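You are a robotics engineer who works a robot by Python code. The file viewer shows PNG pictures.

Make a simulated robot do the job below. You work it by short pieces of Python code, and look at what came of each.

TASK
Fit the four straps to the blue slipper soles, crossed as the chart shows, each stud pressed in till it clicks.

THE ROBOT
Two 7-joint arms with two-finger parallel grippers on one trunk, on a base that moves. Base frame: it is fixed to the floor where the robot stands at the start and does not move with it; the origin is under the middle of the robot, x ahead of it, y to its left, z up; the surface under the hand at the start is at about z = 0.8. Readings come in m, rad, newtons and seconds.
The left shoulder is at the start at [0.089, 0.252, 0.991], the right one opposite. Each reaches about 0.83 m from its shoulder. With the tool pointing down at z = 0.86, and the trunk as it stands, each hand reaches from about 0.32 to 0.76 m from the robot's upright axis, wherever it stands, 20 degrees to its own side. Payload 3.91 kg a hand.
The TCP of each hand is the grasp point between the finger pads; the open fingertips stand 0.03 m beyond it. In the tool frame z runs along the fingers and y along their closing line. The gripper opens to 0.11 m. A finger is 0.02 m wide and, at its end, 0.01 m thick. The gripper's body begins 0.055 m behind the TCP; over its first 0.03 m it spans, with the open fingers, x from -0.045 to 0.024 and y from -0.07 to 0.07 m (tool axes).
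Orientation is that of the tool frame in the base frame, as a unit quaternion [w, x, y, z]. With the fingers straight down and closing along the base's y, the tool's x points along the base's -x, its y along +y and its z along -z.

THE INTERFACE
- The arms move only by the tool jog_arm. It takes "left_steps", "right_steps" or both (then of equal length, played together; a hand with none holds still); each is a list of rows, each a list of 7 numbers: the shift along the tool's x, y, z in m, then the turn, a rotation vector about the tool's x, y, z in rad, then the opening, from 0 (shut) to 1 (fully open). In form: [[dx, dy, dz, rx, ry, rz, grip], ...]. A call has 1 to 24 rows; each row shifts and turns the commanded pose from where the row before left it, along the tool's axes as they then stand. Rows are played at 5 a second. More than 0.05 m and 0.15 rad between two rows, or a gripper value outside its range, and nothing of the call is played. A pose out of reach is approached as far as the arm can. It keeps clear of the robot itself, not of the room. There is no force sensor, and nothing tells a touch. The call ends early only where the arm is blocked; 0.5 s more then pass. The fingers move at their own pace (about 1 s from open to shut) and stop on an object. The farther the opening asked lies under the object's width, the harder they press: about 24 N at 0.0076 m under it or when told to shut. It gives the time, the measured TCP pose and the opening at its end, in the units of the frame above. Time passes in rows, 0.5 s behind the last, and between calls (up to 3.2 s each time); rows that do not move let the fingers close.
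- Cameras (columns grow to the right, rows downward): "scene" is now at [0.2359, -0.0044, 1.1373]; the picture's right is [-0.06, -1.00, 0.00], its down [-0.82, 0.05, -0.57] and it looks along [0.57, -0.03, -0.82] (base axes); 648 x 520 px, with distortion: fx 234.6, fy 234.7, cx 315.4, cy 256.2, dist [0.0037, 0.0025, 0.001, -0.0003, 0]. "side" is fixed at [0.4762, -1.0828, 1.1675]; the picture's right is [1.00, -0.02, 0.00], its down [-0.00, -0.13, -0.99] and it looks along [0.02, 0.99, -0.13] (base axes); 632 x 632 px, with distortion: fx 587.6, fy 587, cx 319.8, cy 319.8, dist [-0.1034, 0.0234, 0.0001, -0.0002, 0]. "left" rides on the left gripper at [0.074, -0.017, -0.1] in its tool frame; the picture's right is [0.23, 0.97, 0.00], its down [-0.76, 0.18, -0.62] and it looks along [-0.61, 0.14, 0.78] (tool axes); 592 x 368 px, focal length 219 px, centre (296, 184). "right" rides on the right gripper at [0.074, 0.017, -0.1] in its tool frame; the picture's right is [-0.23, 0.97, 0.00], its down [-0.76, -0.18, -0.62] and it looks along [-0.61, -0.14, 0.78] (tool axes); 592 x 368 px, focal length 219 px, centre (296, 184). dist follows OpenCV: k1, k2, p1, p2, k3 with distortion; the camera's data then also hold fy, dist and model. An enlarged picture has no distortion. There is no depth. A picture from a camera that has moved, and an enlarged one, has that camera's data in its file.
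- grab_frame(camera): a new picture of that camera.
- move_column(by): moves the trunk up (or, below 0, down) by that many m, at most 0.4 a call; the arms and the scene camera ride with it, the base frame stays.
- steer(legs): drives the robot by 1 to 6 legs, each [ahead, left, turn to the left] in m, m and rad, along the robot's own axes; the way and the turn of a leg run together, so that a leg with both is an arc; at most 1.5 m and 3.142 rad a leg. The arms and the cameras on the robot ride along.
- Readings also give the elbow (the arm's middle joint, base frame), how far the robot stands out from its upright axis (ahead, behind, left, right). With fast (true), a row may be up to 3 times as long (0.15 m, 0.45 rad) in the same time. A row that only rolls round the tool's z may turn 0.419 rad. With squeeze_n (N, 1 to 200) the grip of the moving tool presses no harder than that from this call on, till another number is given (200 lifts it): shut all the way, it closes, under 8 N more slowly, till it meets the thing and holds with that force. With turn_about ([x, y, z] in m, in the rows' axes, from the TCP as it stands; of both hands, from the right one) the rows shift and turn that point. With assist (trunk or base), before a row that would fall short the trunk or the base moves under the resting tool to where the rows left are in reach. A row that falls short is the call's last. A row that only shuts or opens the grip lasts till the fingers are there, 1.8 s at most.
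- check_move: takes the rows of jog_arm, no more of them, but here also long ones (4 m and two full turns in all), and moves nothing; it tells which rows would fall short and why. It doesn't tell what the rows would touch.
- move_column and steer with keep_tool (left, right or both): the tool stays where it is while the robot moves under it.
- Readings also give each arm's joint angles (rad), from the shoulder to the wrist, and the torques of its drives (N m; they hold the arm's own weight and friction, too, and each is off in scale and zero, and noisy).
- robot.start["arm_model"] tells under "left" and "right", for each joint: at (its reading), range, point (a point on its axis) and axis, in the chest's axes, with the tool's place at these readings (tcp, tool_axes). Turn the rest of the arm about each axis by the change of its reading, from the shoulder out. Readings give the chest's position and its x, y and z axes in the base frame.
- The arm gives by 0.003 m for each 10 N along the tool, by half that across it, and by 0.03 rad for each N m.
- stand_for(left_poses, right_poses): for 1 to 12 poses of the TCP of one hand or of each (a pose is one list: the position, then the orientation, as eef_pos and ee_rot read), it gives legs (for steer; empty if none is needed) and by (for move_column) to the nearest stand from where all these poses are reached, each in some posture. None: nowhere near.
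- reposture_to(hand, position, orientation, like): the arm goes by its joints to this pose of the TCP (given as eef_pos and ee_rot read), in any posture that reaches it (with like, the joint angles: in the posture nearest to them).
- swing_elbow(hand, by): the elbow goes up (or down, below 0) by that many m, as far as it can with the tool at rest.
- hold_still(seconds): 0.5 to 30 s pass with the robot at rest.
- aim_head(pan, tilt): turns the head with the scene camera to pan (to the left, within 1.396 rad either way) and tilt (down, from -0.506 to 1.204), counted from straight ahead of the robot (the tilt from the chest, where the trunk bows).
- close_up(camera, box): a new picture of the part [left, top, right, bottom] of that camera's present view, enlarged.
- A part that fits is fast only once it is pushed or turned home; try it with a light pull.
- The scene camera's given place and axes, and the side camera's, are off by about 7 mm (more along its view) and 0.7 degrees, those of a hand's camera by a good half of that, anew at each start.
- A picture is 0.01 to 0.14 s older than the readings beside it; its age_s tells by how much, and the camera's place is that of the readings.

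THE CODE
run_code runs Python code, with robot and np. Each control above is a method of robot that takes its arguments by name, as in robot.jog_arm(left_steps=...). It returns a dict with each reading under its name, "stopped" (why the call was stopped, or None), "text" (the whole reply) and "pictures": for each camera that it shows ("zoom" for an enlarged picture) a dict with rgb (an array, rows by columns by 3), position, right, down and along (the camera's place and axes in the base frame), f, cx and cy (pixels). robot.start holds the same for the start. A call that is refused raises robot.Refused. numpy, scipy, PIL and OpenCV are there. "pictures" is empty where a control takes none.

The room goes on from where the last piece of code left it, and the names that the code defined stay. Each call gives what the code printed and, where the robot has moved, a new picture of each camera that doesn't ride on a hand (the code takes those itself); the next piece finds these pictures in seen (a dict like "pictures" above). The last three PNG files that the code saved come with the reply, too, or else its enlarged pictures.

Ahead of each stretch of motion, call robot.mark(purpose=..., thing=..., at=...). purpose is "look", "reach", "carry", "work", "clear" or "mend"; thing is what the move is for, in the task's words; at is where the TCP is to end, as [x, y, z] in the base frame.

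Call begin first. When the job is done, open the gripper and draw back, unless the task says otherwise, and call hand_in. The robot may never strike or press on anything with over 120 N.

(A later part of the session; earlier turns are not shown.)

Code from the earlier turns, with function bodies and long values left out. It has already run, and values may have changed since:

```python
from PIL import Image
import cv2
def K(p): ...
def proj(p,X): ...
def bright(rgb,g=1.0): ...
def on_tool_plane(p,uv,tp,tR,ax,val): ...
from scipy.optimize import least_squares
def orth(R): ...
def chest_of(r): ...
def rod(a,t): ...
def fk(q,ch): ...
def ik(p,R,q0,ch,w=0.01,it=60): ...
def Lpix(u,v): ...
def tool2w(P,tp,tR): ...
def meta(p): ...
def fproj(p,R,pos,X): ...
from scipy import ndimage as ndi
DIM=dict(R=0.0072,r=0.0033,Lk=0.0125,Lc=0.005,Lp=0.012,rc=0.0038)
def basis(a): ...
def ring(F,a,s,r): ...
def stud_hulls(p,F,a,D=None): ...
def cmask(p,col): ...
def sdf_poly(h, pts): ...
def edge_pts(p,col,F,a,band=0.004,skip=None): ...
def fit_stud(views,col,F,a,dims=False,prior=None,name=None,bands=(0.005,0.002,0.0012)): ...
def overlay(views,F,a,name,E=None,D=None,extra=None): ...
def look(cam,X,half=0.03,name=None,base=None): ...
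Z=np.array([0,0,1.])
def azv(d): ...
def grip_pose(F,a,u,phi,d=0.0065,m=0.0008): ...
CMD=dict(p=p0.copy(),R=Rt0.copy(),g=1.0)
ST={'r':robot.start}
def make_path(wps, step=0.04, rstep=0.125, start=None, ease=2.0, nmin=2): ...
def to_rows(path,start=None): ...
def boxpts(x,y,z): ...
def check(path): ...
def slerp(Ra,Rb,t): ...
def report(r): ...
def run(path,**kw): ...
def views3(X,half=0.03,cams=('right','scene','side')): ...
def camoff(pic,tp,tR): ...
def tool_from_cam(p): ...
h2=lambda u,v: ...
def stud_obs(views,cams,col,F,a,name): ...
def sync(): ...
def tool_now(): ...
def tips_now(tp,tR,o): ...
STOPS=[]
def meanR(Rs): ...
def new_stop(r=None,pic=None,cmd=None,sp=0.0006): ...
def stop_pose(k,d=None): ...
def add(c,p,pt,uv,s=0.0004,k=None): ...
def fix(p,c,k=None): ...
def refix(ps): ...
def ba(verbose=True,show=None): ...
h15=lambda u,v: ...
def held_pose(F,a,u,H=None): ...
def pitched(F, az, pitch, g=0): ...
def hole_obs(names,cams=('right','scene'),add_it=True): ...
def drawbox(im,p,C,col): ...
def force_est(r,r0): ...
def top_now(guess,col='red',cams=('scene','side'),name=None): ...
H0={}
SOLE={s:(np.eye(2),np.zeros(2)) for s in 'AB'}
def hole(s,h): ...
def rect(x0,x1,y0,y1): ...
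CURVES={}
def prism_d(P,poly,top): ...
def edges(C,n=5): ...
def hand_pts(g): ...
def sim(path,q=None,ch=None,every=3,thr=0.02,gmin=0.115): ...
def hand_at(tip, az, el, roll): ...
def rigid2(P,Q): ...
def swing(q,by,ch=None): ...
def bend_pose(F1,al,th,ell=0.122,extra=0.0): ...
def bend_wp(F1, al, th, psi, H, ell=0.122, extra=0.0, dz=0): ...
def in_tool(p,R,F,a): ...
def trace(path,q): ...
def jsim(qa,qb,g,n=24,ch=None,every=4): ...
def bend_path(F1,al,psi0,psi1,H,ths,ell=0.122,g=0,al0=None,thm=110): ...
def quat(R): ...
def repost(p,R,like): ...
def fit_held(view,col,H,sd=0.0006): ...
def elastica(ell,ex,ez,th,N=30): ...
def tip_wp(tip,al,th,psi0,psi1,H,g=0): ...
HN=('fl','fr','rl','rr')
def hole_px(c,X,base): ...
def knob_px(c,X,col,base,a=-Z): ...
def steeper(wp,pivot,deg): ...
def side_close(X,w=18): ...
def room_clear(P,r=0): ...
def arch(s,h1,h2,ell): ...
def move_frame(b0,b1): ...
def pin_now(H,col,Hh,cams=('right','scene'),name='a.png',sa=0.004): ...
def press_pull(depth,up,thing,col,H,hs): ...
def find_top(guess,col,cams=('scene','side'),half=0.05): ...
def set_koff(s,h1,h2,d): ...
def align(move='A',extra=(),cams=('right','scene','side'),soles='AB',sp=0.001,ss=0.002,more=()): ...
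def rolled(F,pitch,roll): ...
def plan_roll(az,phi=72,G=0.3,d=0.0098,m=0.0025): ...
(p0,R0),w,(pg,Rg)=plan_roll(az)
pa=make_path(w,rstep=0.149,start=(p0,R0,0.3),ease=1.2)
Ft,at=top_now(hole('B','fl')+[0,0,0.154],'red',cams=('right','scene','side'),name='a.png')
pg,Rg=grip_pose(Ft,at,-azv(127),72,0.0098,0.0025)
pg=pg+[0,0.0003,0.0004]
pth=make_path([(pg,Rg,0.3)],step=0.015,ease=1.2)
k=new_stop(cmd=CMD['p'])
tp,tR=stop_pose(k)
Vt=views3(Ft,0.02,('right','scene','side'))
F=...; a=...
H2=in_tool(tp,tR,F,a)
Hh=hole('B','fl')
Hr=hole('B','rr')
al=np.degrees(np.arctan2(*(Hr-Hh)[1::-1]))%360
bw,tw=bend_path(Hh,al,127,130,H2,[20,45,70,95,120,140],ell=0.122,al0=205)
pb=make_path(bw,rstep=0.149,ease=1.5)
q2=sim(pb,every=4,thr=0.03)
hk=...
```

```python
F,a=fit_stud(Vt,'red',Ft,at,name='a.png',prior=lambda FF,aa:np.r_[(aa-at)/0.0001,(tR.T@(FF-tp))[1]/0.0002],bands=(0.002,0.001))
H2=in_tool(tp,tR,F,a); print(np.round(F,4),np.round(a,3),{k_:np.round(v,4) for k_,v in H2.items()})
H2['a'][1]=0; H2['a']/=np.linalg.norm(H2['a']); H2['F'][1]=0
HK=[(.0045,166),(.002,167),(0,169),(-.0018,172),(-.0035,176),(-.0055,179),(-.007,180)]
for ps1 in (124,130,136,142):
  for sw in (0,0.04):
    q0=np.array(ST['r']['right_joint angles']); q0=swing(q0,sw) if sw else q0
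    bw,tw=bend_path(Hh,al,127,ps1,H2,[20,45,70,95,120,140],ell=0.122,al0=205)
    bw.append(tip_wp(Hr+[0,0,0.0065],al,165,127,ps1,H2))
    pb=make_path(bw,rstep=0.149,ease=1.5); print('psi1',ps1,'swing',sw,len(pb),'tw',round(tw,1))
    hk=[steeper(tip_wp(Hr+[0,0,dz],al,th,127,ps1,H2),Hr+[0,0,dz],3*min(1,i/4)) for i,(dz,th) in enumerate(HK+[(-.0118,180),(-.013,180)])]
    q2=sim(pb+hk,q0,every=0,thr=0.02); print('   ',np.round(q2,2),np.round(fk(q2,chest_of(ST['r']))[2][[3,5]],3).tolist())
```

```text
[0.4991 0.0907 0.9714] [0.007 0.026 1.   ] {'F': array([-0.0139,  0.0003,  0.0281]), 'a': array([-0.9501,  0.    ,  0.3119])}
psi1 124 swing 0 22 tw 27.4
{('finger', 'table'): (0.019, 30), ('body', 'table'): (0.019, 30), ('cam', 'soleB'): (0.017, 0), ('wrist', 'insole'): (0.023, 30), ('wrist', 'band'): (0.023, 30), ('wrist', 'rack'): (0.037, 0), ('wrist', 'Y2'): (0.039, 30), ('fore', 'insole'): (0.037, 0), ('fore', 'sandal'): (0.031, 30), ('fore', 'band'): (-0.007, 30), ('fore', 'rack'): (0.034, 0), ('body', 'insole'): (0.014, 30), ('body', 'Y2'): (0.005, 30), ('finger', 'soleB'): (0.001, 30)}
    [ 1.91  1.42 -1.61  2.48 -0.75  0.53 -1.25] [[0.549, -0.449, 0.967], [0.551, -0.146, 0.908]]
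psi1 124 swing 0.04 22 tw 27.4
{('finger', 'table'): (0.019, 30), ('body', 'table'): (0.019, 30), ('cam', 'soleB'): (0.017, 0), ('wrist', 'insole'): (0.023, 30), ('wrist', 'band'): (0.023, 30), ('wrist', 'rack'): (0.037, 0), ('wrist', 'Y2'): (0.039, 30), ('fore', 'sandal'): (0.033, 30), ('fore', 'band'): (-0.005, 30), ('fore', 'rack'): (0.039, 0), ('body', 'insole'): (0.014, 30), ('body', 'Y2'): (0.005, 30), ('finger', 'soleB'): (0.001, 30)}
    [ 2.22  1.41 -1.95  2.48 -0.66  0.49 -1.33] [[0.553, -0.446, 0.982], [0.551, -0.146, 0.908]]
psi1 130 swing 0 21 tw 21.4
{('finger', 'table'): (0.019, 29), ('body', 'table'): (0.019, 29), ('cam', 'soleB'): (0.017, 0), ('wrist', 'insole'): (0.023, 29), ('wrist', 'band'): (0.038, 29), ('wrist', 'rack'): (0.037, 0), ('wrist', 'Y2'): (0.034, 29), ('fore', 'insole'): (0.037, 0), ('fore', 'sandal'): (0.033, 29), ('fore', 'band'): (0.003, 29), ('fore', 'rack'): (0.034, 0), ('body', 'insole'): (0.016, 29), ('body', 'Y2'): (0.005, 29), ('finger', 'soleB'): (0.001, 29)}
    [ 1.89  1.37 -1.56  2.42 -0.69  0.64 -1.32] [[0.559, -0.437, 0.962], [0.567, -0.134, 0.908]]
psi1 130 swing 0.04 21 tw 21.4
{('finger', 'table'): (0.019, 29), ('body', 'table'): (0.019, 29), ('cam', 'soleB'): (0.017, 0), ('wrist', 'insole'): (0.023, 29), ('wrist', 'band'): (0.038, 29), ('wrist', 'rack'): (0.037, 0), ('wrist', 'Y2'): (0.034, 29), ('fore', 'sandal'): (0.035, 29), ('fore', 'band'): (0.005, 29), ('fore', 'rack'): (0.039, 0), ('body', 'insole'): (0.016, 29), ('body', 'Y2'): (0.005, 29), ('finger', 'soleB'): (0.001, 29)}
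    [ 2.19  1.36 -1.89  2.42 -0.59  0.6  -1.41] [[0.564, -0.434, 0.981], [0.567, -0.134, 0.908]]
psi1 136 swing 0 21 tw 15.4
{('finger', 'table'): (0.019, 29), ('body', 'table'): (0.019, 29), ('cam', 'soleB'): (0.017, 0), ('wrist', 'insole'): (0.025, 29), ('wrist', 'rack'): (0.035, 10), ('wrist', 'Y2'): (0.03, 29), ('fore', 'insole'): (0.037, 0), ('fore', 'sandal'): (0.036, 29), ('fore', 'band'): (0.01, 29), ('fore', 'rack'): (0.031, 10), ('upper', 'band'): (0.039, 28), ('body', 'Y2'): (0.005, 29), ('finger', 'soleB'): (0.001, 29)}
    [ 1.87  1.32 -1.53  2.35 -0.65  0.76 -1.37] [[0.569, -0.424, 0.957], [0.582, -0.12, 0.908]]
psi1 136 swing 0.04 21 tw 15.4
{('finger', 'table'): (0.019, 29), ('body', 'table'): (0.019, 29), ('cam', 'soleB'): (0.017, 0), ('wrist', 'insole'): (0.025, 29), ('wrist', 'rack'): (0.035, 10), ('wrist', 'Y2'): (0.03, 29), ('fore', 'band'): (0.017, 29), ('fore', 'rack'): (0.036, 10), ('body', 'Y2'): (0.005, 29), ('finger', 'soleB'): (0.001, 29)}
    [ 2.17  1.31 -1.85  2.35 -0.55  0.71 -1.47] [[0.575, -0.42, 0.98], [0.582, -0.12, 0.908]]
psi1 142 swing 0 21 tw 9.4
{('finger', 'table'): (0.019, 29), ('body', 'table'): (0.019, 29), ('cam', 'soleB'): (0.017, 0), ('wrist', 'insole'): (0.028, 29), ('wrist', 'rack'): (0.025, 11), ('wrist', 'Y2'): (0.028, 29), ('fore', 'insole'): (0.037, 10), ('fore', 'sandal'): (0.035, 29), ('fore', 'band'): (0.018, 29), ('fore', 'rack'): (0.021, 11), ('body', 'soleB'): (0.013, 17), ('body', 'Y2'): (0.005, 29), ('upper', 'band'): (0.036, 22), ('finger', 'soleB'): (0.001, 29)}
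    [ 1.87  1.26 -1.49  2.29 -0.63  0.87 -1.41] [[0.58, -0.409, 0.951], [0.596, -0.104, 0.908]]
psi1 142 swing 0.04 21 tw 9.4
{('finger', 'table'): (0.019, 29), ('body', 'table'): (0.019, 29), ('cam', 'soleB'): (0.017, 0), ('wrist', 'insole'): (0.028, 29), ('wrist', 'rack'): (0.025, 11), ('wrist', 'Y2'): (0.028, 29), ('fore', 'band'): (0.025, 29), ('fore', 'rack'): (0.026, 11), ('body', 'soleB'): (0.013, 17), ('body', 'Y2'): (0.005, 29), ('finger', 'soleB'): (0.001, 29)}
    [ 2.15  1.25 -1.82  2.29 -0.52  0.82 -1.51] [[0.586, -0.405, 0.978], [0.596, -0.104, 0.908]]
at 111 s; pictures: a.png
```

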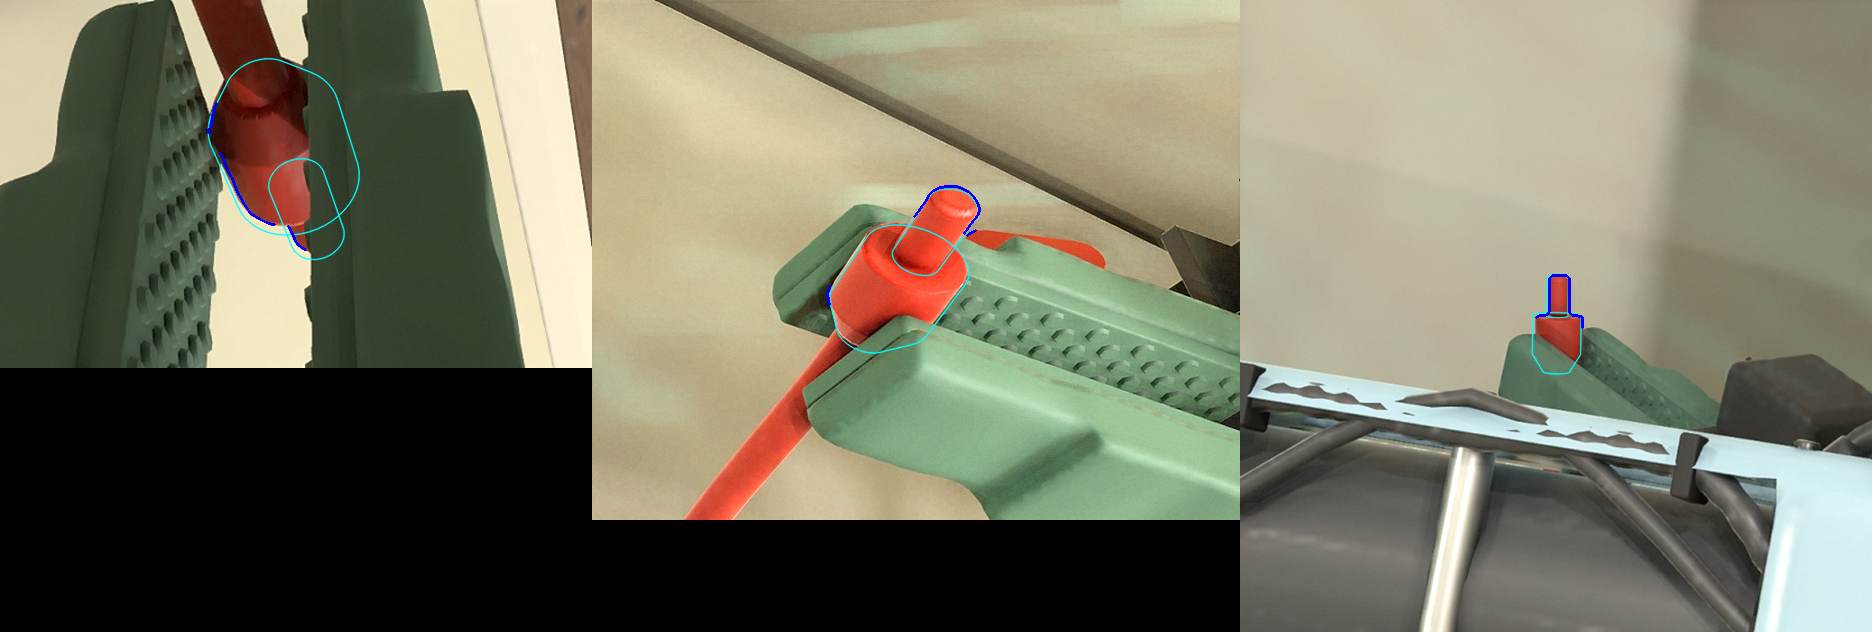

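```python
ps1=138
bw,tw=bend_path(Hh,al,127,ps1,H2,[20,45,70,95,120,140],ell=0.122,al0=205)
bw.append(tip_wp(Hr+[0,0,0.0068],al,165,127,ps1,H2))
pb=make_path(bw,rstep=0.149,ease=1.5); sim(pb,every=0,thr=0.03)
robot.mark(purpose="carry",thing="red strap's free stud",at=[float(x) for x in pb[-1][0]])
r=run(pb)
set_koff('B','fl','rr',0.00105)
k=new_stop(cmd=CMD['p']); tp,tR=align('B'); F,a=pin_now(H2,'red',hole('B','rr'),sa=0.0005)
```

```text
{('cam', 'table'): (0.023, 0), ('cam', 'Y2'): (0.029, 0), ('cam', 'soleB'): (0.017, 0), ('wrist', 'rack'): (0.032, 11), ('fore', 'insole'): (0.037, 0), ('fore', 'band'): (0.031, 20), ('fore', 'rack'): (0.028, 11), ('body', 'soleB'): (0.017, 17), ('body', 'Y2'): (0.017, 19), ('upper', 'band'): (0.039, 19), ('finger', 'soleB'): (0.017, 20)}
t 115.2 stopped None pos [0.4641, 0.0097, 0.8556] err mm [ 1.5 -0.  -1.3] rot err [-0.001  0.004 -0.003] open 0.013
 q [1.927, 1.243, -1.534, 2.236, -0.499, 0.927, -1.215] elbow [0.585, -0.4043, 0.9557] tau [10.44, 1.66, 7.17, 1.6, 0.64, 0.01, -0.13] chest [0.1584, -0.015, 1.0031]
used (sigmas) [('right', 'Afr', [0.0, 0.1]), ('right', 'Arr', [0.8, -0.2]), ('right', 'Bfl', [-0.2, 1.6]), ('scene', 'Afr', [0.6, -1.2]), ('scene', 'Arl', [0.7, -2.1]), ('scene', 'Arr', [0.8, -1.6]), ('scene', 'Bfl', [-1.5, 0.6]), ('scene', 'Brl', [0.1, -0.4])] []
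stop corr [ 2.5 -1.  -1.2 -0.2 -0.  -0.7] sole shift [ 1.4 -0.1  0.6] {'B': ([0.1, -0.3], 0.6)}
in tool {'F': array([-0.0152, -0.0002,  0.0312]), 'a': array([-9.501e-01, -4.000e-04,  3.120e-01])} a [-0.175 -0.197 -0.965] tip-hole [-1.3  0.3  2.8]
at 115 s; pictures: scene, side, a.png
```

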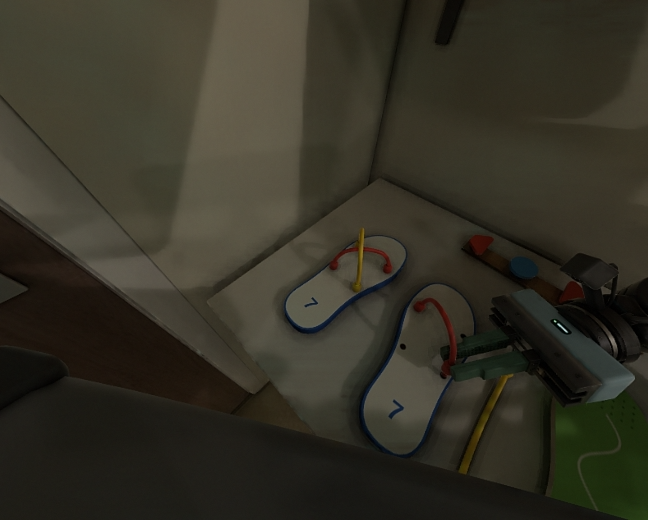

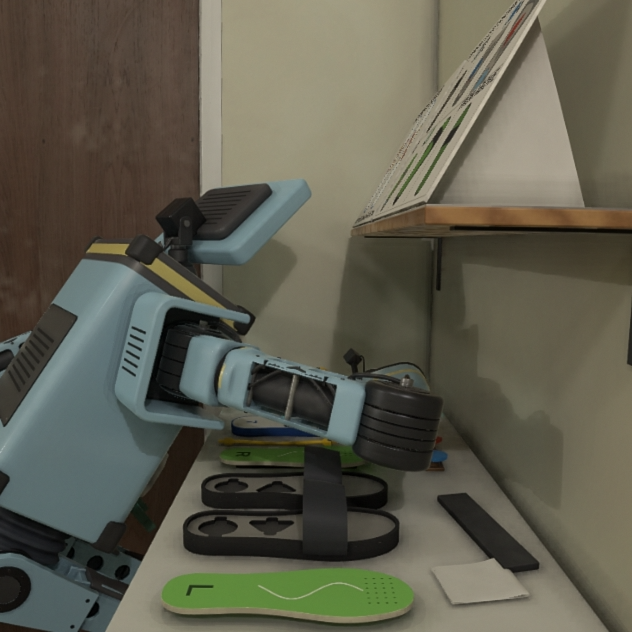

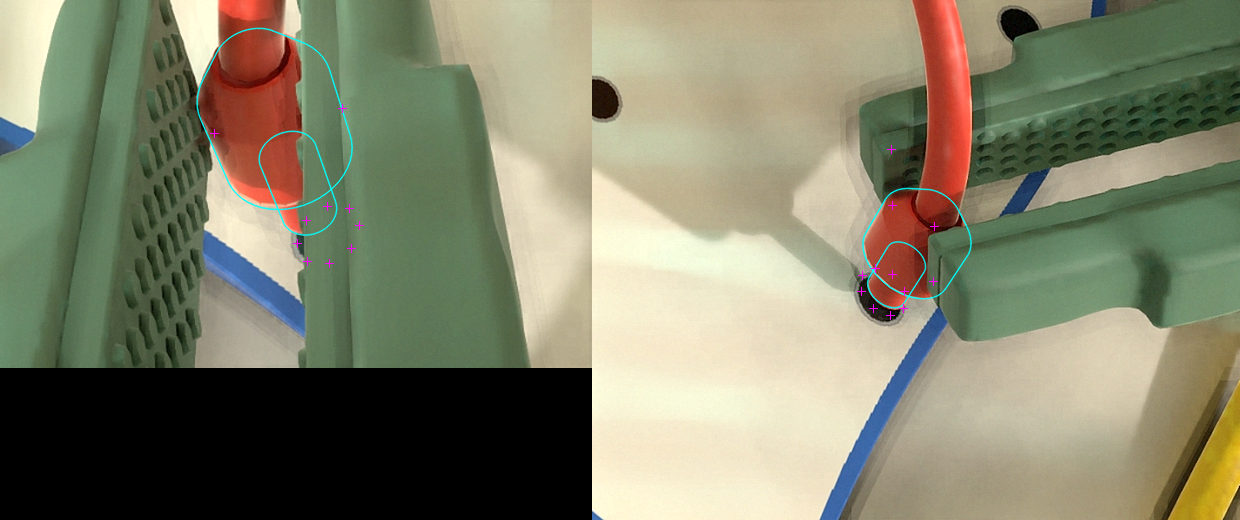

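```python
print(Vt[0].keys())
k0=Vt[0]['k']; tp0,tR0=stop_pose(k0); Xt=tR0.T@(Ft-tp0)
A1=look('right',tp+tR@Xt,0.02)
Image.fromarray(np.hstack([bright(Vt[0]['rgb']),bright(A1['rgb'])])).resize((1776,552)).save('a.png')
```

```text
dict_keys(['position', 'right', 'down', 'along', 'f', 'cx', 'cy', 'age_s', 'rgb', 'raw', 'cam', 'k'])
at 115 s; pictures: a.png
```

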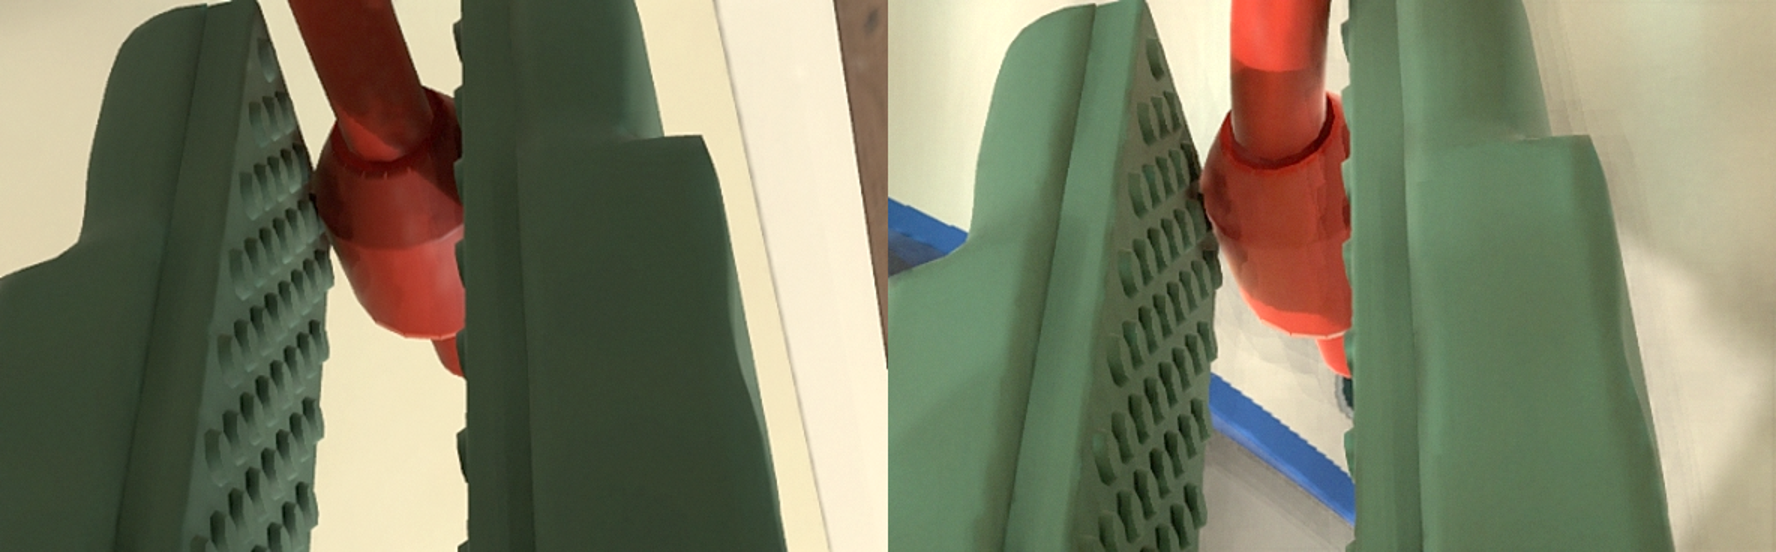

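```python
def rim_pts(p,X,band=0.002):
    # edge points of the dark hole against the white sole
    im=p['rgb'].astype(float); g=im.mean(2); uv=proj(p,X)[0]; sc=p['f']/((X-p['position'])@p['along']); out=[]
    rg=proj(p,ring(X,Z,0,0.0039)); red=cmask(p,'red')|cmask(p,'yellow')
    for q in rg:
        d=(q-uv); L=np.linalg.norm(d); d/=L; s=np.arange(L-band*sc,L+band*sc,0.5); P=uv+np.outer(s,d)
        c=np.stack([ndi.map_coordinates(im[...,j],P[:,::-1].T,order=1) for j in range(3)],1); v=c.mean(1)
        out.append((P,c,v))
    return out
Xs={h:hole('B',h) for h in ('fr','rl','rr')}
ims=[]
for h,X in Xs.items():
    p=look('scene',X,0.008); im=np.ascontiguousarray(bright(p['rgb']))
    for q in proj(p,ring(X,Z,0,0.0039)[::3]): cv2.drawMarker(im,(int(round(q[0])),int(round(q[1]))),(255,0,255),cv2.MARKER_CROSS,5,1)
    u,v_=proj(p,X)[0].astype(int); ims.append(cv2.resize(im[v_-60:v_+60,u-60:u+60],None,fx=4,fy=4,interpolation=cv2.INTER_CUBIC)); print(h,p['f']/((X-p['position'])@p['along'])*4/1000,'px/mm',np.round(p['right'],2),np.round(p['down'],2))
p=look('right',Xs['rr'],0.008); im=np.ascontiguousarray(bright(p['rgb'])); X=Xs['rr']
for q in proj(p,ring(X,Z,0,0.0039)[::3]): cv2.drawMarker(im,(int(round(q[0])),int(round(q[1]))),(255,0,255),cv2.MARKER_CROSS,5,1)
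u,v_=proj(p,X)[0].astype(int); ims.append(cv2.resize(im[v_-80:v_+80,u-80:u+80],(480,480),interpolation=cv2.INTER_CUBIC)); print(p['f']/((X-p['position'])@p['along'])*3/1000,'px/mm',np.round(p['right'],2),np.round(p['down'],2))
Image.fromarray(np.hstack(ims)).save('a.png')
```

```text
fr 19.983118581861604 px/mm [ 0.7  -0.72  0.01] [-0.56 -0.55 -0.62]
rl 20.36239451577075 px/mm [ 0.7  -0.72  0.01] [-0.56 -0.55 -0.62]
rr 21.816260040799417 px/mm [ 0.7  -0.72  0.01] [-0.56 -0.55 -0.62]
26.113281377466585 px/mm [ 0.64  0.62 -0.46] [ 0.42 -0.78 -0.46]
at 115 s; pictures: a.png
```

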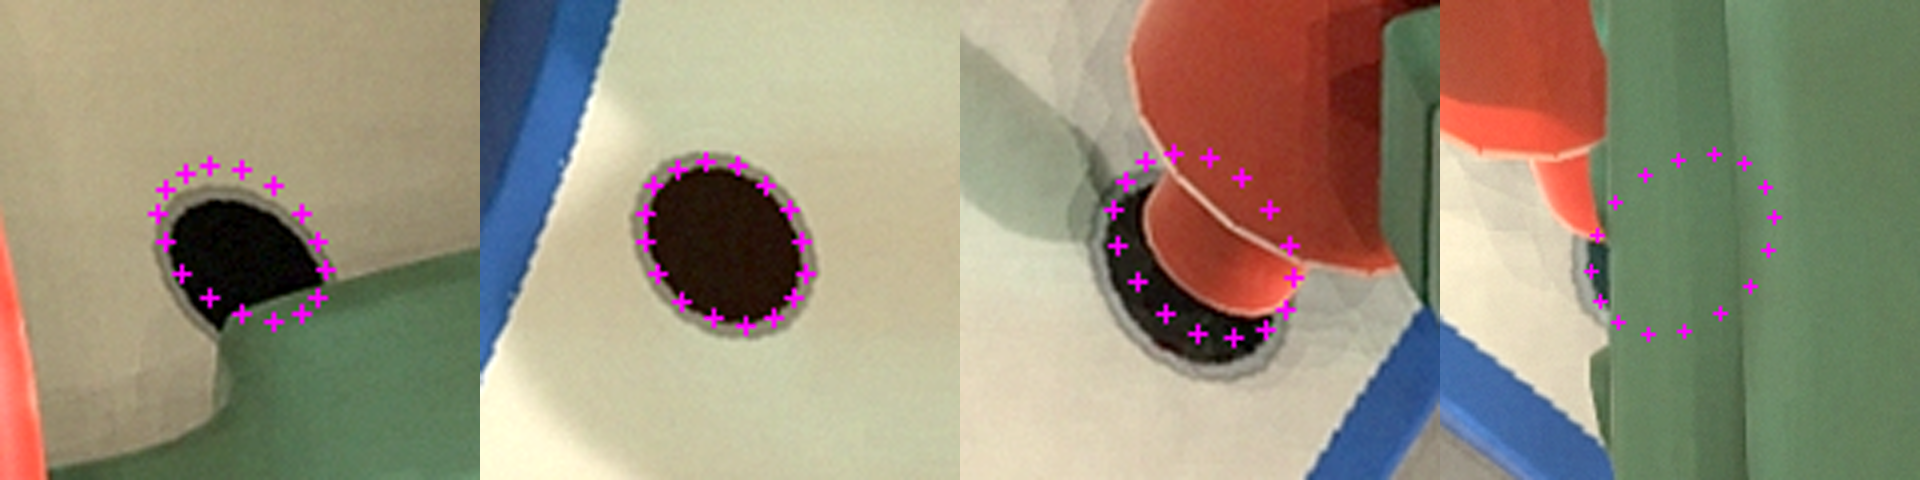

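```python
def rim_edge(p,X,band=0.0022):
    im=p['rgb'].astype(float); uv=proj(p,X)[0]; sc=p['f']/((X-p['position'])@p['along']); out=[]
    for q in proj(p,ring(X,Z,0,0.0039)):
        d=(q-uv); L=np.linalg.norm(d); d/=L; s=np.arange(max(L-band*sc,0),L+(band+0.001)*sc,0.25); P=uv+np.outer(s,d)
        c=np.stack([ndi.map_coordinates(im[...,j],P[:,::-1].T,order=1) for j in range(3)],1); v=c.mean(1); sat=np.ptp(c,axis=1)/(c.max(1)+5)
        i0=v.argmin()
        if v[-1]<2.5*v[i0]+10 or sat[-1]>0.33 or c[-1,1]>c[-1,0]*1.12: continue
        th=v[i0]+0.3*(v[-1]-v[i0]); j=i0+np.argmax(v[i0:]>th); out.append(P[j])
    return np.array(out)
def to_plane(p,uv,z):
    d=np.outer((uv[:,0]-p['cx'])/p['f'],p['right'])+np.outer((uv[:,1]-p['cy'])/p['f'],p['down'])+p['along']; return p['position']+d*((z-p['position'][2])/d[:,2])[:,None]
def hole_fit(X,cam='scene',R=None):
    p=look(cam,X,0.008); Y=X.copy()
    for it in range(2):
        E=rim_edge(p,Y); P=to_plane(p,E,X[2])[:,:2]
        s=least_squares(lambda x:np.r_[(np.linalg.norm(P-x[:2],axis=1)-x[2])/0.0001,(x[2]-(R or 0.0038))/(0.00001 if R else 0.001)*3],np.r_[Y[:2],R or 0.0038],loss='cauchy',x_scale=0.001); Y=np.r_[s.x[:2],X[2]]
    return Y,s.x[2],len(E)
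Y,R_h,n=hole_fit(hole('B','rl')); print('rl',np.round((Y-hole('B','rl'))*1000,1),R_h,n)
HF={}
for h in ('fr','rr'):
    Y,_,n=hole_fit(hole('B',h),R=R_h); HF[h]=Y; print(h,np.round((Y-hole('B',h))*1000,1),np.round((Y-H0['B'][h])*1000,1),n)
print('rl vs H0',np.round((hole_fit(hole('B','rl'))[0]-H0['B']['rl'])*1000,1))
# stud from the scene picture with the grip fixed
s_=STOPS[-1]; print('p0',np.round(s_['p0'],4),'pe',np.round(s_['pe'],4),'pc',np.round(s_['pc'],4),'cmd',np.round(CMD['p'],4),'d',np.round(s_['d']*1000,1))
Fc=s_['p0']+tR@H2['F']; ac=tR@H2['a']; vs=look('scene',Fc,0.014); dv=Fc-vs['position']; dv/=np.linalg.norm(dv)
Fs,as_=fit_stud([vs],'red',F,ac,prior=lambda FF,aa:np.r_[(aa-ac)/0.0001,(FF-Fc)@dv/0.00001],bands=(0.002,0.0012),name='a.png')
print('F scene - F nominal',np.round((Fs-Fc)*1000,1),'ray',np.round(dv,2),'tip-hole',np.round((Fs+ac*DIM['Lp']-HF['rr'])*1000,1))
Yh,_,n=hole_fit(hole('B','rr'),'right',R=R_h); print('hand hole',np.round((Yh-HF['rr'])*1000,1),n)
C1=side_close(np.mean([hole('B',h) for h in HN],0),45); Image.fromarray(bright(C1['rgb'])).save('b.png')
```

```text
rl [-0.1 -0.   0. ] 0.003774530223479337 48
fr [-1.3 -0.9  0. ] [-0.9 -0.8  0. ] 31
rr [-1.6 -0.1  0. ] [-1.2 -0.7  0. ] 31
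rl vs H0 [-0.3 -0.7  0. ]
p0 [0.4631 0.0094 0.8561] pe [0.4641 0.0097 0.8556] pc [0.4621 0.0082 0.8554] cmd [0.4626 0.0097 0.8569] d [ 2.5 -1.  -1.2 -0.2 -0.  -0.7]
F scene - F nominal [-1.3  0.2 -0.7] ray [ 0.46 -0.19 -0.87] tip-hole [-1.2  0.6  5.3]
hand hole [1.  0.2 0. ] 8
at 115 s; pictures: a.png, b.png
```

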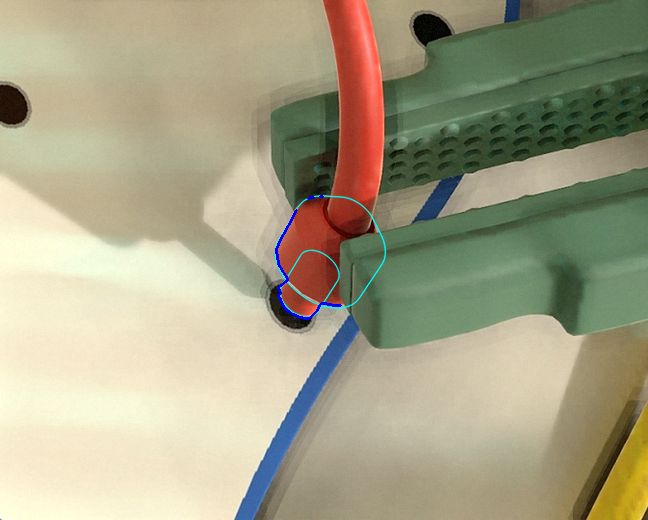

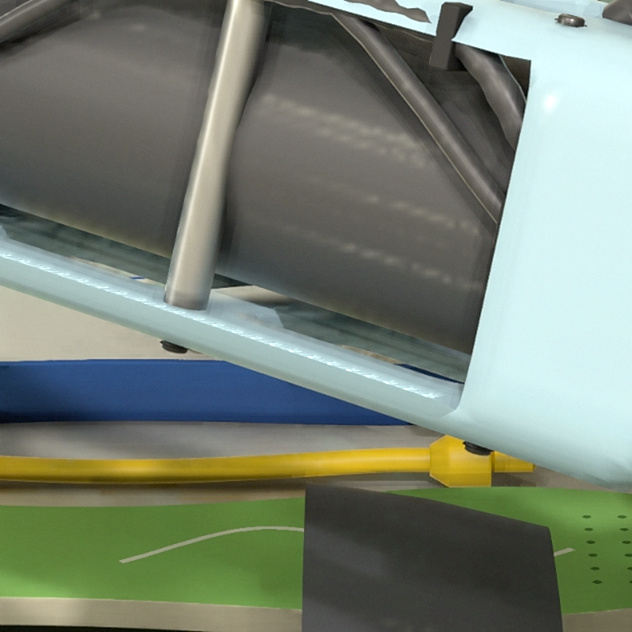

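```python
SOLE['B']=rigid2(np.array([H0['B'][h][:2] for h in HN]),np.array([H0['B'][h][:2]+[-0.0010,-0.0007] for h in HN]))
r_free=ST['r']
tipc=CMD['p']+CMD['R']@(H2['F']+H2['a']*DIM['Lp']); base_=tipc+[0.0005,-0.0003,-0.004]
hk=[steeper(tip_wp(base_+[0,0,dz],al,th,127,ps1,H2),base_+[0,0,dz],3*min(1,(i+1)/5)) for i,(dz,th) in enumerate(HK[1:])]
sim(hk,every=0)
robot.mark(purpose="work",thing="red strap's second stud into the sole",at=[float(x) for x in hk[-1][0]])
r=run(hk); print('F',np.round(force_est(r,r_free),1))
k=new_stop(cmd=CMD['p']); tp,tR=stop_pose(k); F,a=pin_now(H2,'red',hole('B','rr'),sa=0.0005)
for h in ('fr','rl'): 
    try: Y,_,n=hole_fit(hole('B',h),R=R_h); print(h,np.round((Y-H0['B'][h])*1000,1),n)
    except Exception as e: print(h,'hidden')
```

```text
{('finger', 'soleB'): (0.01, 5), ('body', 'Y2'): (0.014, 5), ('wrist', 'insole'): (0.034, 5), ('wrist', 'Y2'): (0.038, 5), ('fore', 'band'): (0.019, 5)}
t 116.7 stopped None pos [0.4564, 0.0035, 0.8488] err mm [ 0.6 -0.2  0.6] rot err [-0.     0.01  -0.004] open 0.013
 q [1.888, 1.312, -1.504, 2.334, -0.616, 0.812, -1.374] elbow [0.5694, -0.4207, 0.956] tau [7.71, 2.69, 5.8, 1.56, 0.03, 0.08, -0.27] chest [0.1582, -0.015, 1.0031]
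F [ 0.4 -0.3  5.4]
in tool {'F': array([-0.0132,  0.0005,  0.0287]), 'a': array([-9.502e-01,  3.000e-04,  3.117e-01])} a [ 0.029 -0.036 -0.999] tip-hole [-0.4  0.9 -3.4]
fr [-1.  -0.5  0. ] 48
rl [-0.5 -0.5  0. ] 48
at 117 s; pictures: scene, side, a.png
```

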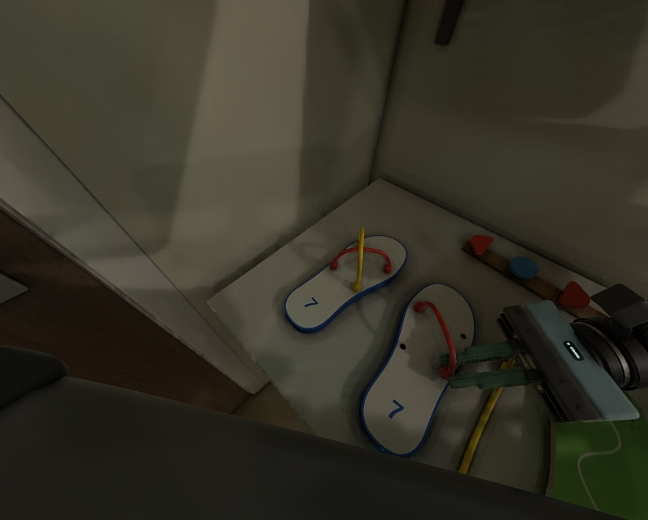

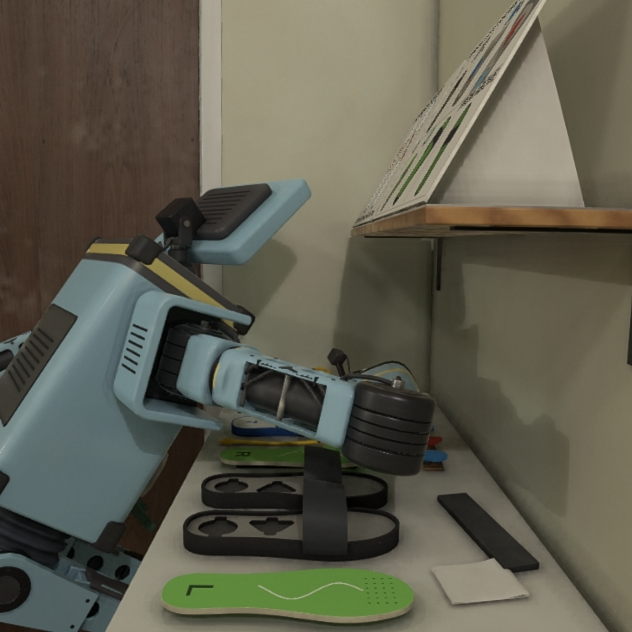

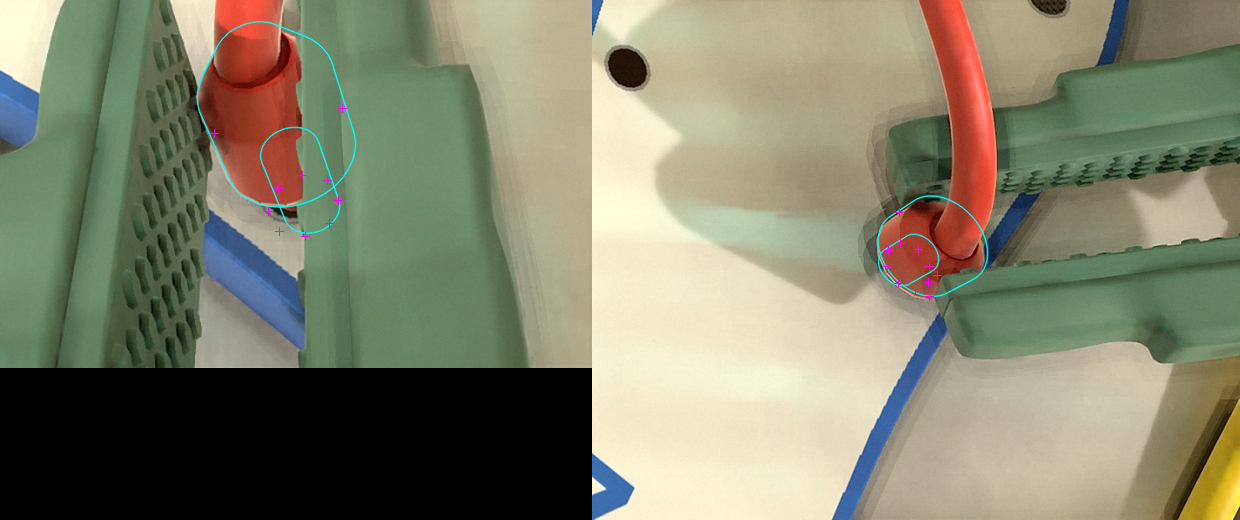

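```python
press_pull(0.012,0.0055,"red strap's second stud into the sole",'red',H2,('B','rr'))
```

```text
t 117.6 stopped None pos [0.4568, 0.0035, 0.8422] err mm [ 1.  -0.2  6. ] rot err [ 0.013  0.014 -0.009] open 0.013
 q [1.861, 1.311, -1.504, 2.323, -0.607, 0.806, -1.414] elbow [0.5711, -0.421, 0.9523] tau [3.58, 3.01, 0.99, 0.19, -2.18, 0.83, -0.17] chest [0.1578, -0.0151, 1.0032]
F [ 2.2 -0.1 21.5]
F-hole [0.3 1.2 1.7]
overtravel 0.005709348382500035
t 118.6 stopped None pos [0.455, 0.0024, 0.8475] err mm [-0.8 -1.3  0.1] rot err [-0.004  0.005  0.   ] open 0.013
 q [1.881, 1.309, -1.496, 2.335, -0.627, 0.813, -1.363] elbow [0.5734, -0.4191, 0.9549] tau [9.36, 1.88, 7.15, 1.49, 0.9, -0.46, -0.13] chest [0.1584, -0.015, 1.003]
F [ 0.3 -2.4 -0. ]
at 119 s; pictures: scene, side, a.png
```

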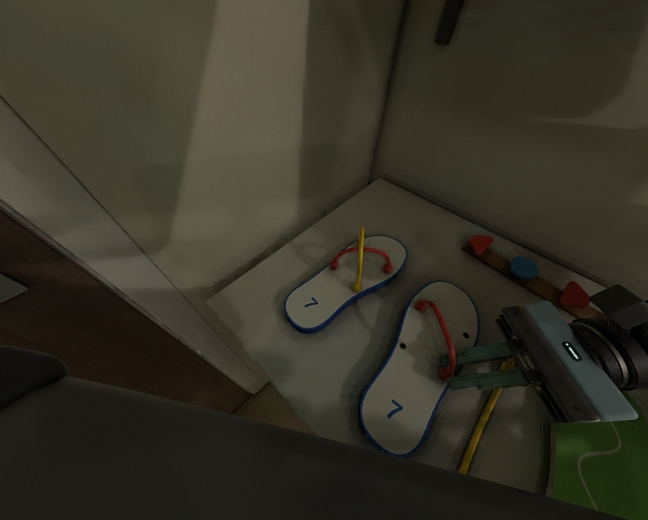

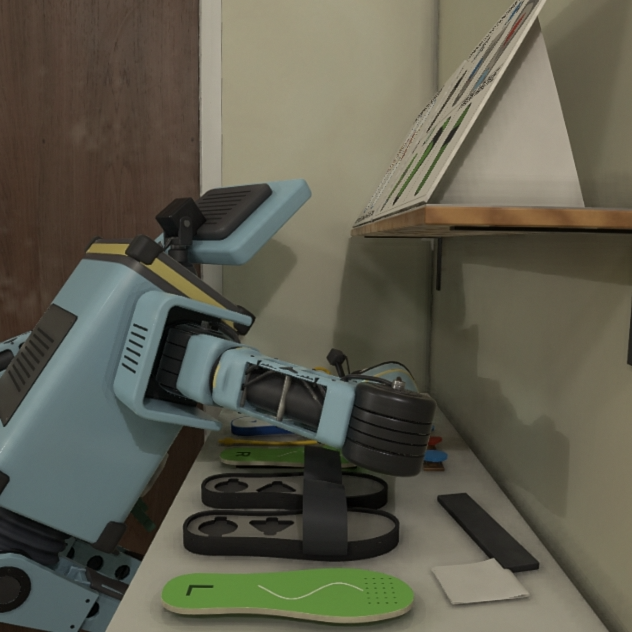

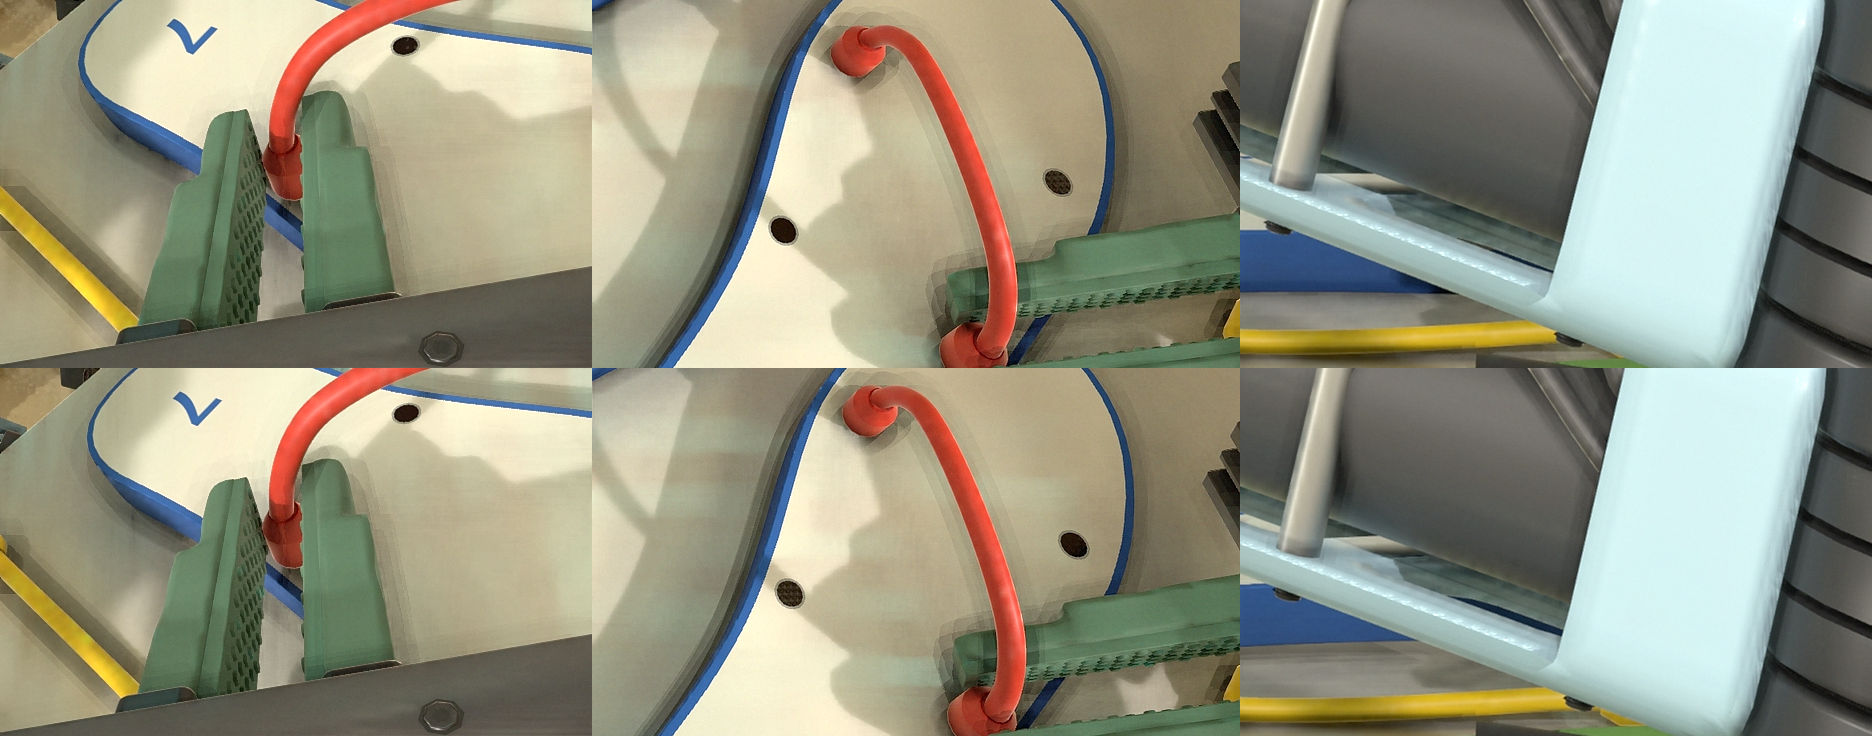

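```python
tp,tR=stop_pose(len(STOPS)-1); Fh=tp+tR@H2['F']
A1=look('right',Fh,0.016); B1=look('scene',Fh,0.02); B2=look('scene',hole('B','fl')+[0,0,0.008],0.02)
Image.fromarray(np.hstack([np.pad(bright(x['rgb']),((0,520-x['rgb'].shape[0]),(0,0),(0,0))) for x in (A1,B1,B2)])).save('a.png')
am=robot.start['arm_model']['right']; print(am if len(str(am))<2500 else str(am)[:2500])
print({k:v for k,v in robot.start.items() if 'chest' in k or 'heading' in k})
```

```text
{'at': [2.60647, 0.64717, -1.18805, 1.91323, -1.00636, 2.00992, -1.68145], 'range': [[-1.15192, 2.96706], [-0.40143, 2.56563], [-2.56563, 2.56563], [0.03491, 2.51327], [-2.86234, 2.86234], [-2.00713, 2.00713], [-3.00197, 3.00197]], 'point': [[0.02, -0.182, 0.0], [0.02, -0.252, 0.0], [0.0606, -0.3122, 0.0685], [0.1543, -0.4305, 0.2485], [0.1486, -0.3516, 0.3142], [0.113, -0.1637, 0.3982], [0.1455, -0.1637, 0.3539]], 'axis': [[0.0, -1.0, 0.0], [0.8602, 0.0, -0.5099], [0.4068, -0.603, 0.6863], [-0.9128, -0.298, 0.2792], [-0.1706, 0.8995, 0.4022], [-0.8018, 0.1105, -0.5873], [0.591, 0.0, -0.8067]], 'slides': [False, False, False, False, False, False, False], 'tcp': [0.2253, -0.1637, 0.245], 'tool_axes': [[-0.8067, 0.0, -0.591], [0.0, 1.0, 0.0], [0.591, 0.0, -0.8067]]}
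{'robot x, y, heading': [-0.0016, 0.0031, 0.001], 'chest position': [0.0737, 0.0002, 1.003], 'chest axes': [[0.8068, 0.0, -0.5908], [0.0, 1.0, 0.0], [0.5908, 0.0, 0.8068]]}
at 119 s; pictures: a.png
```

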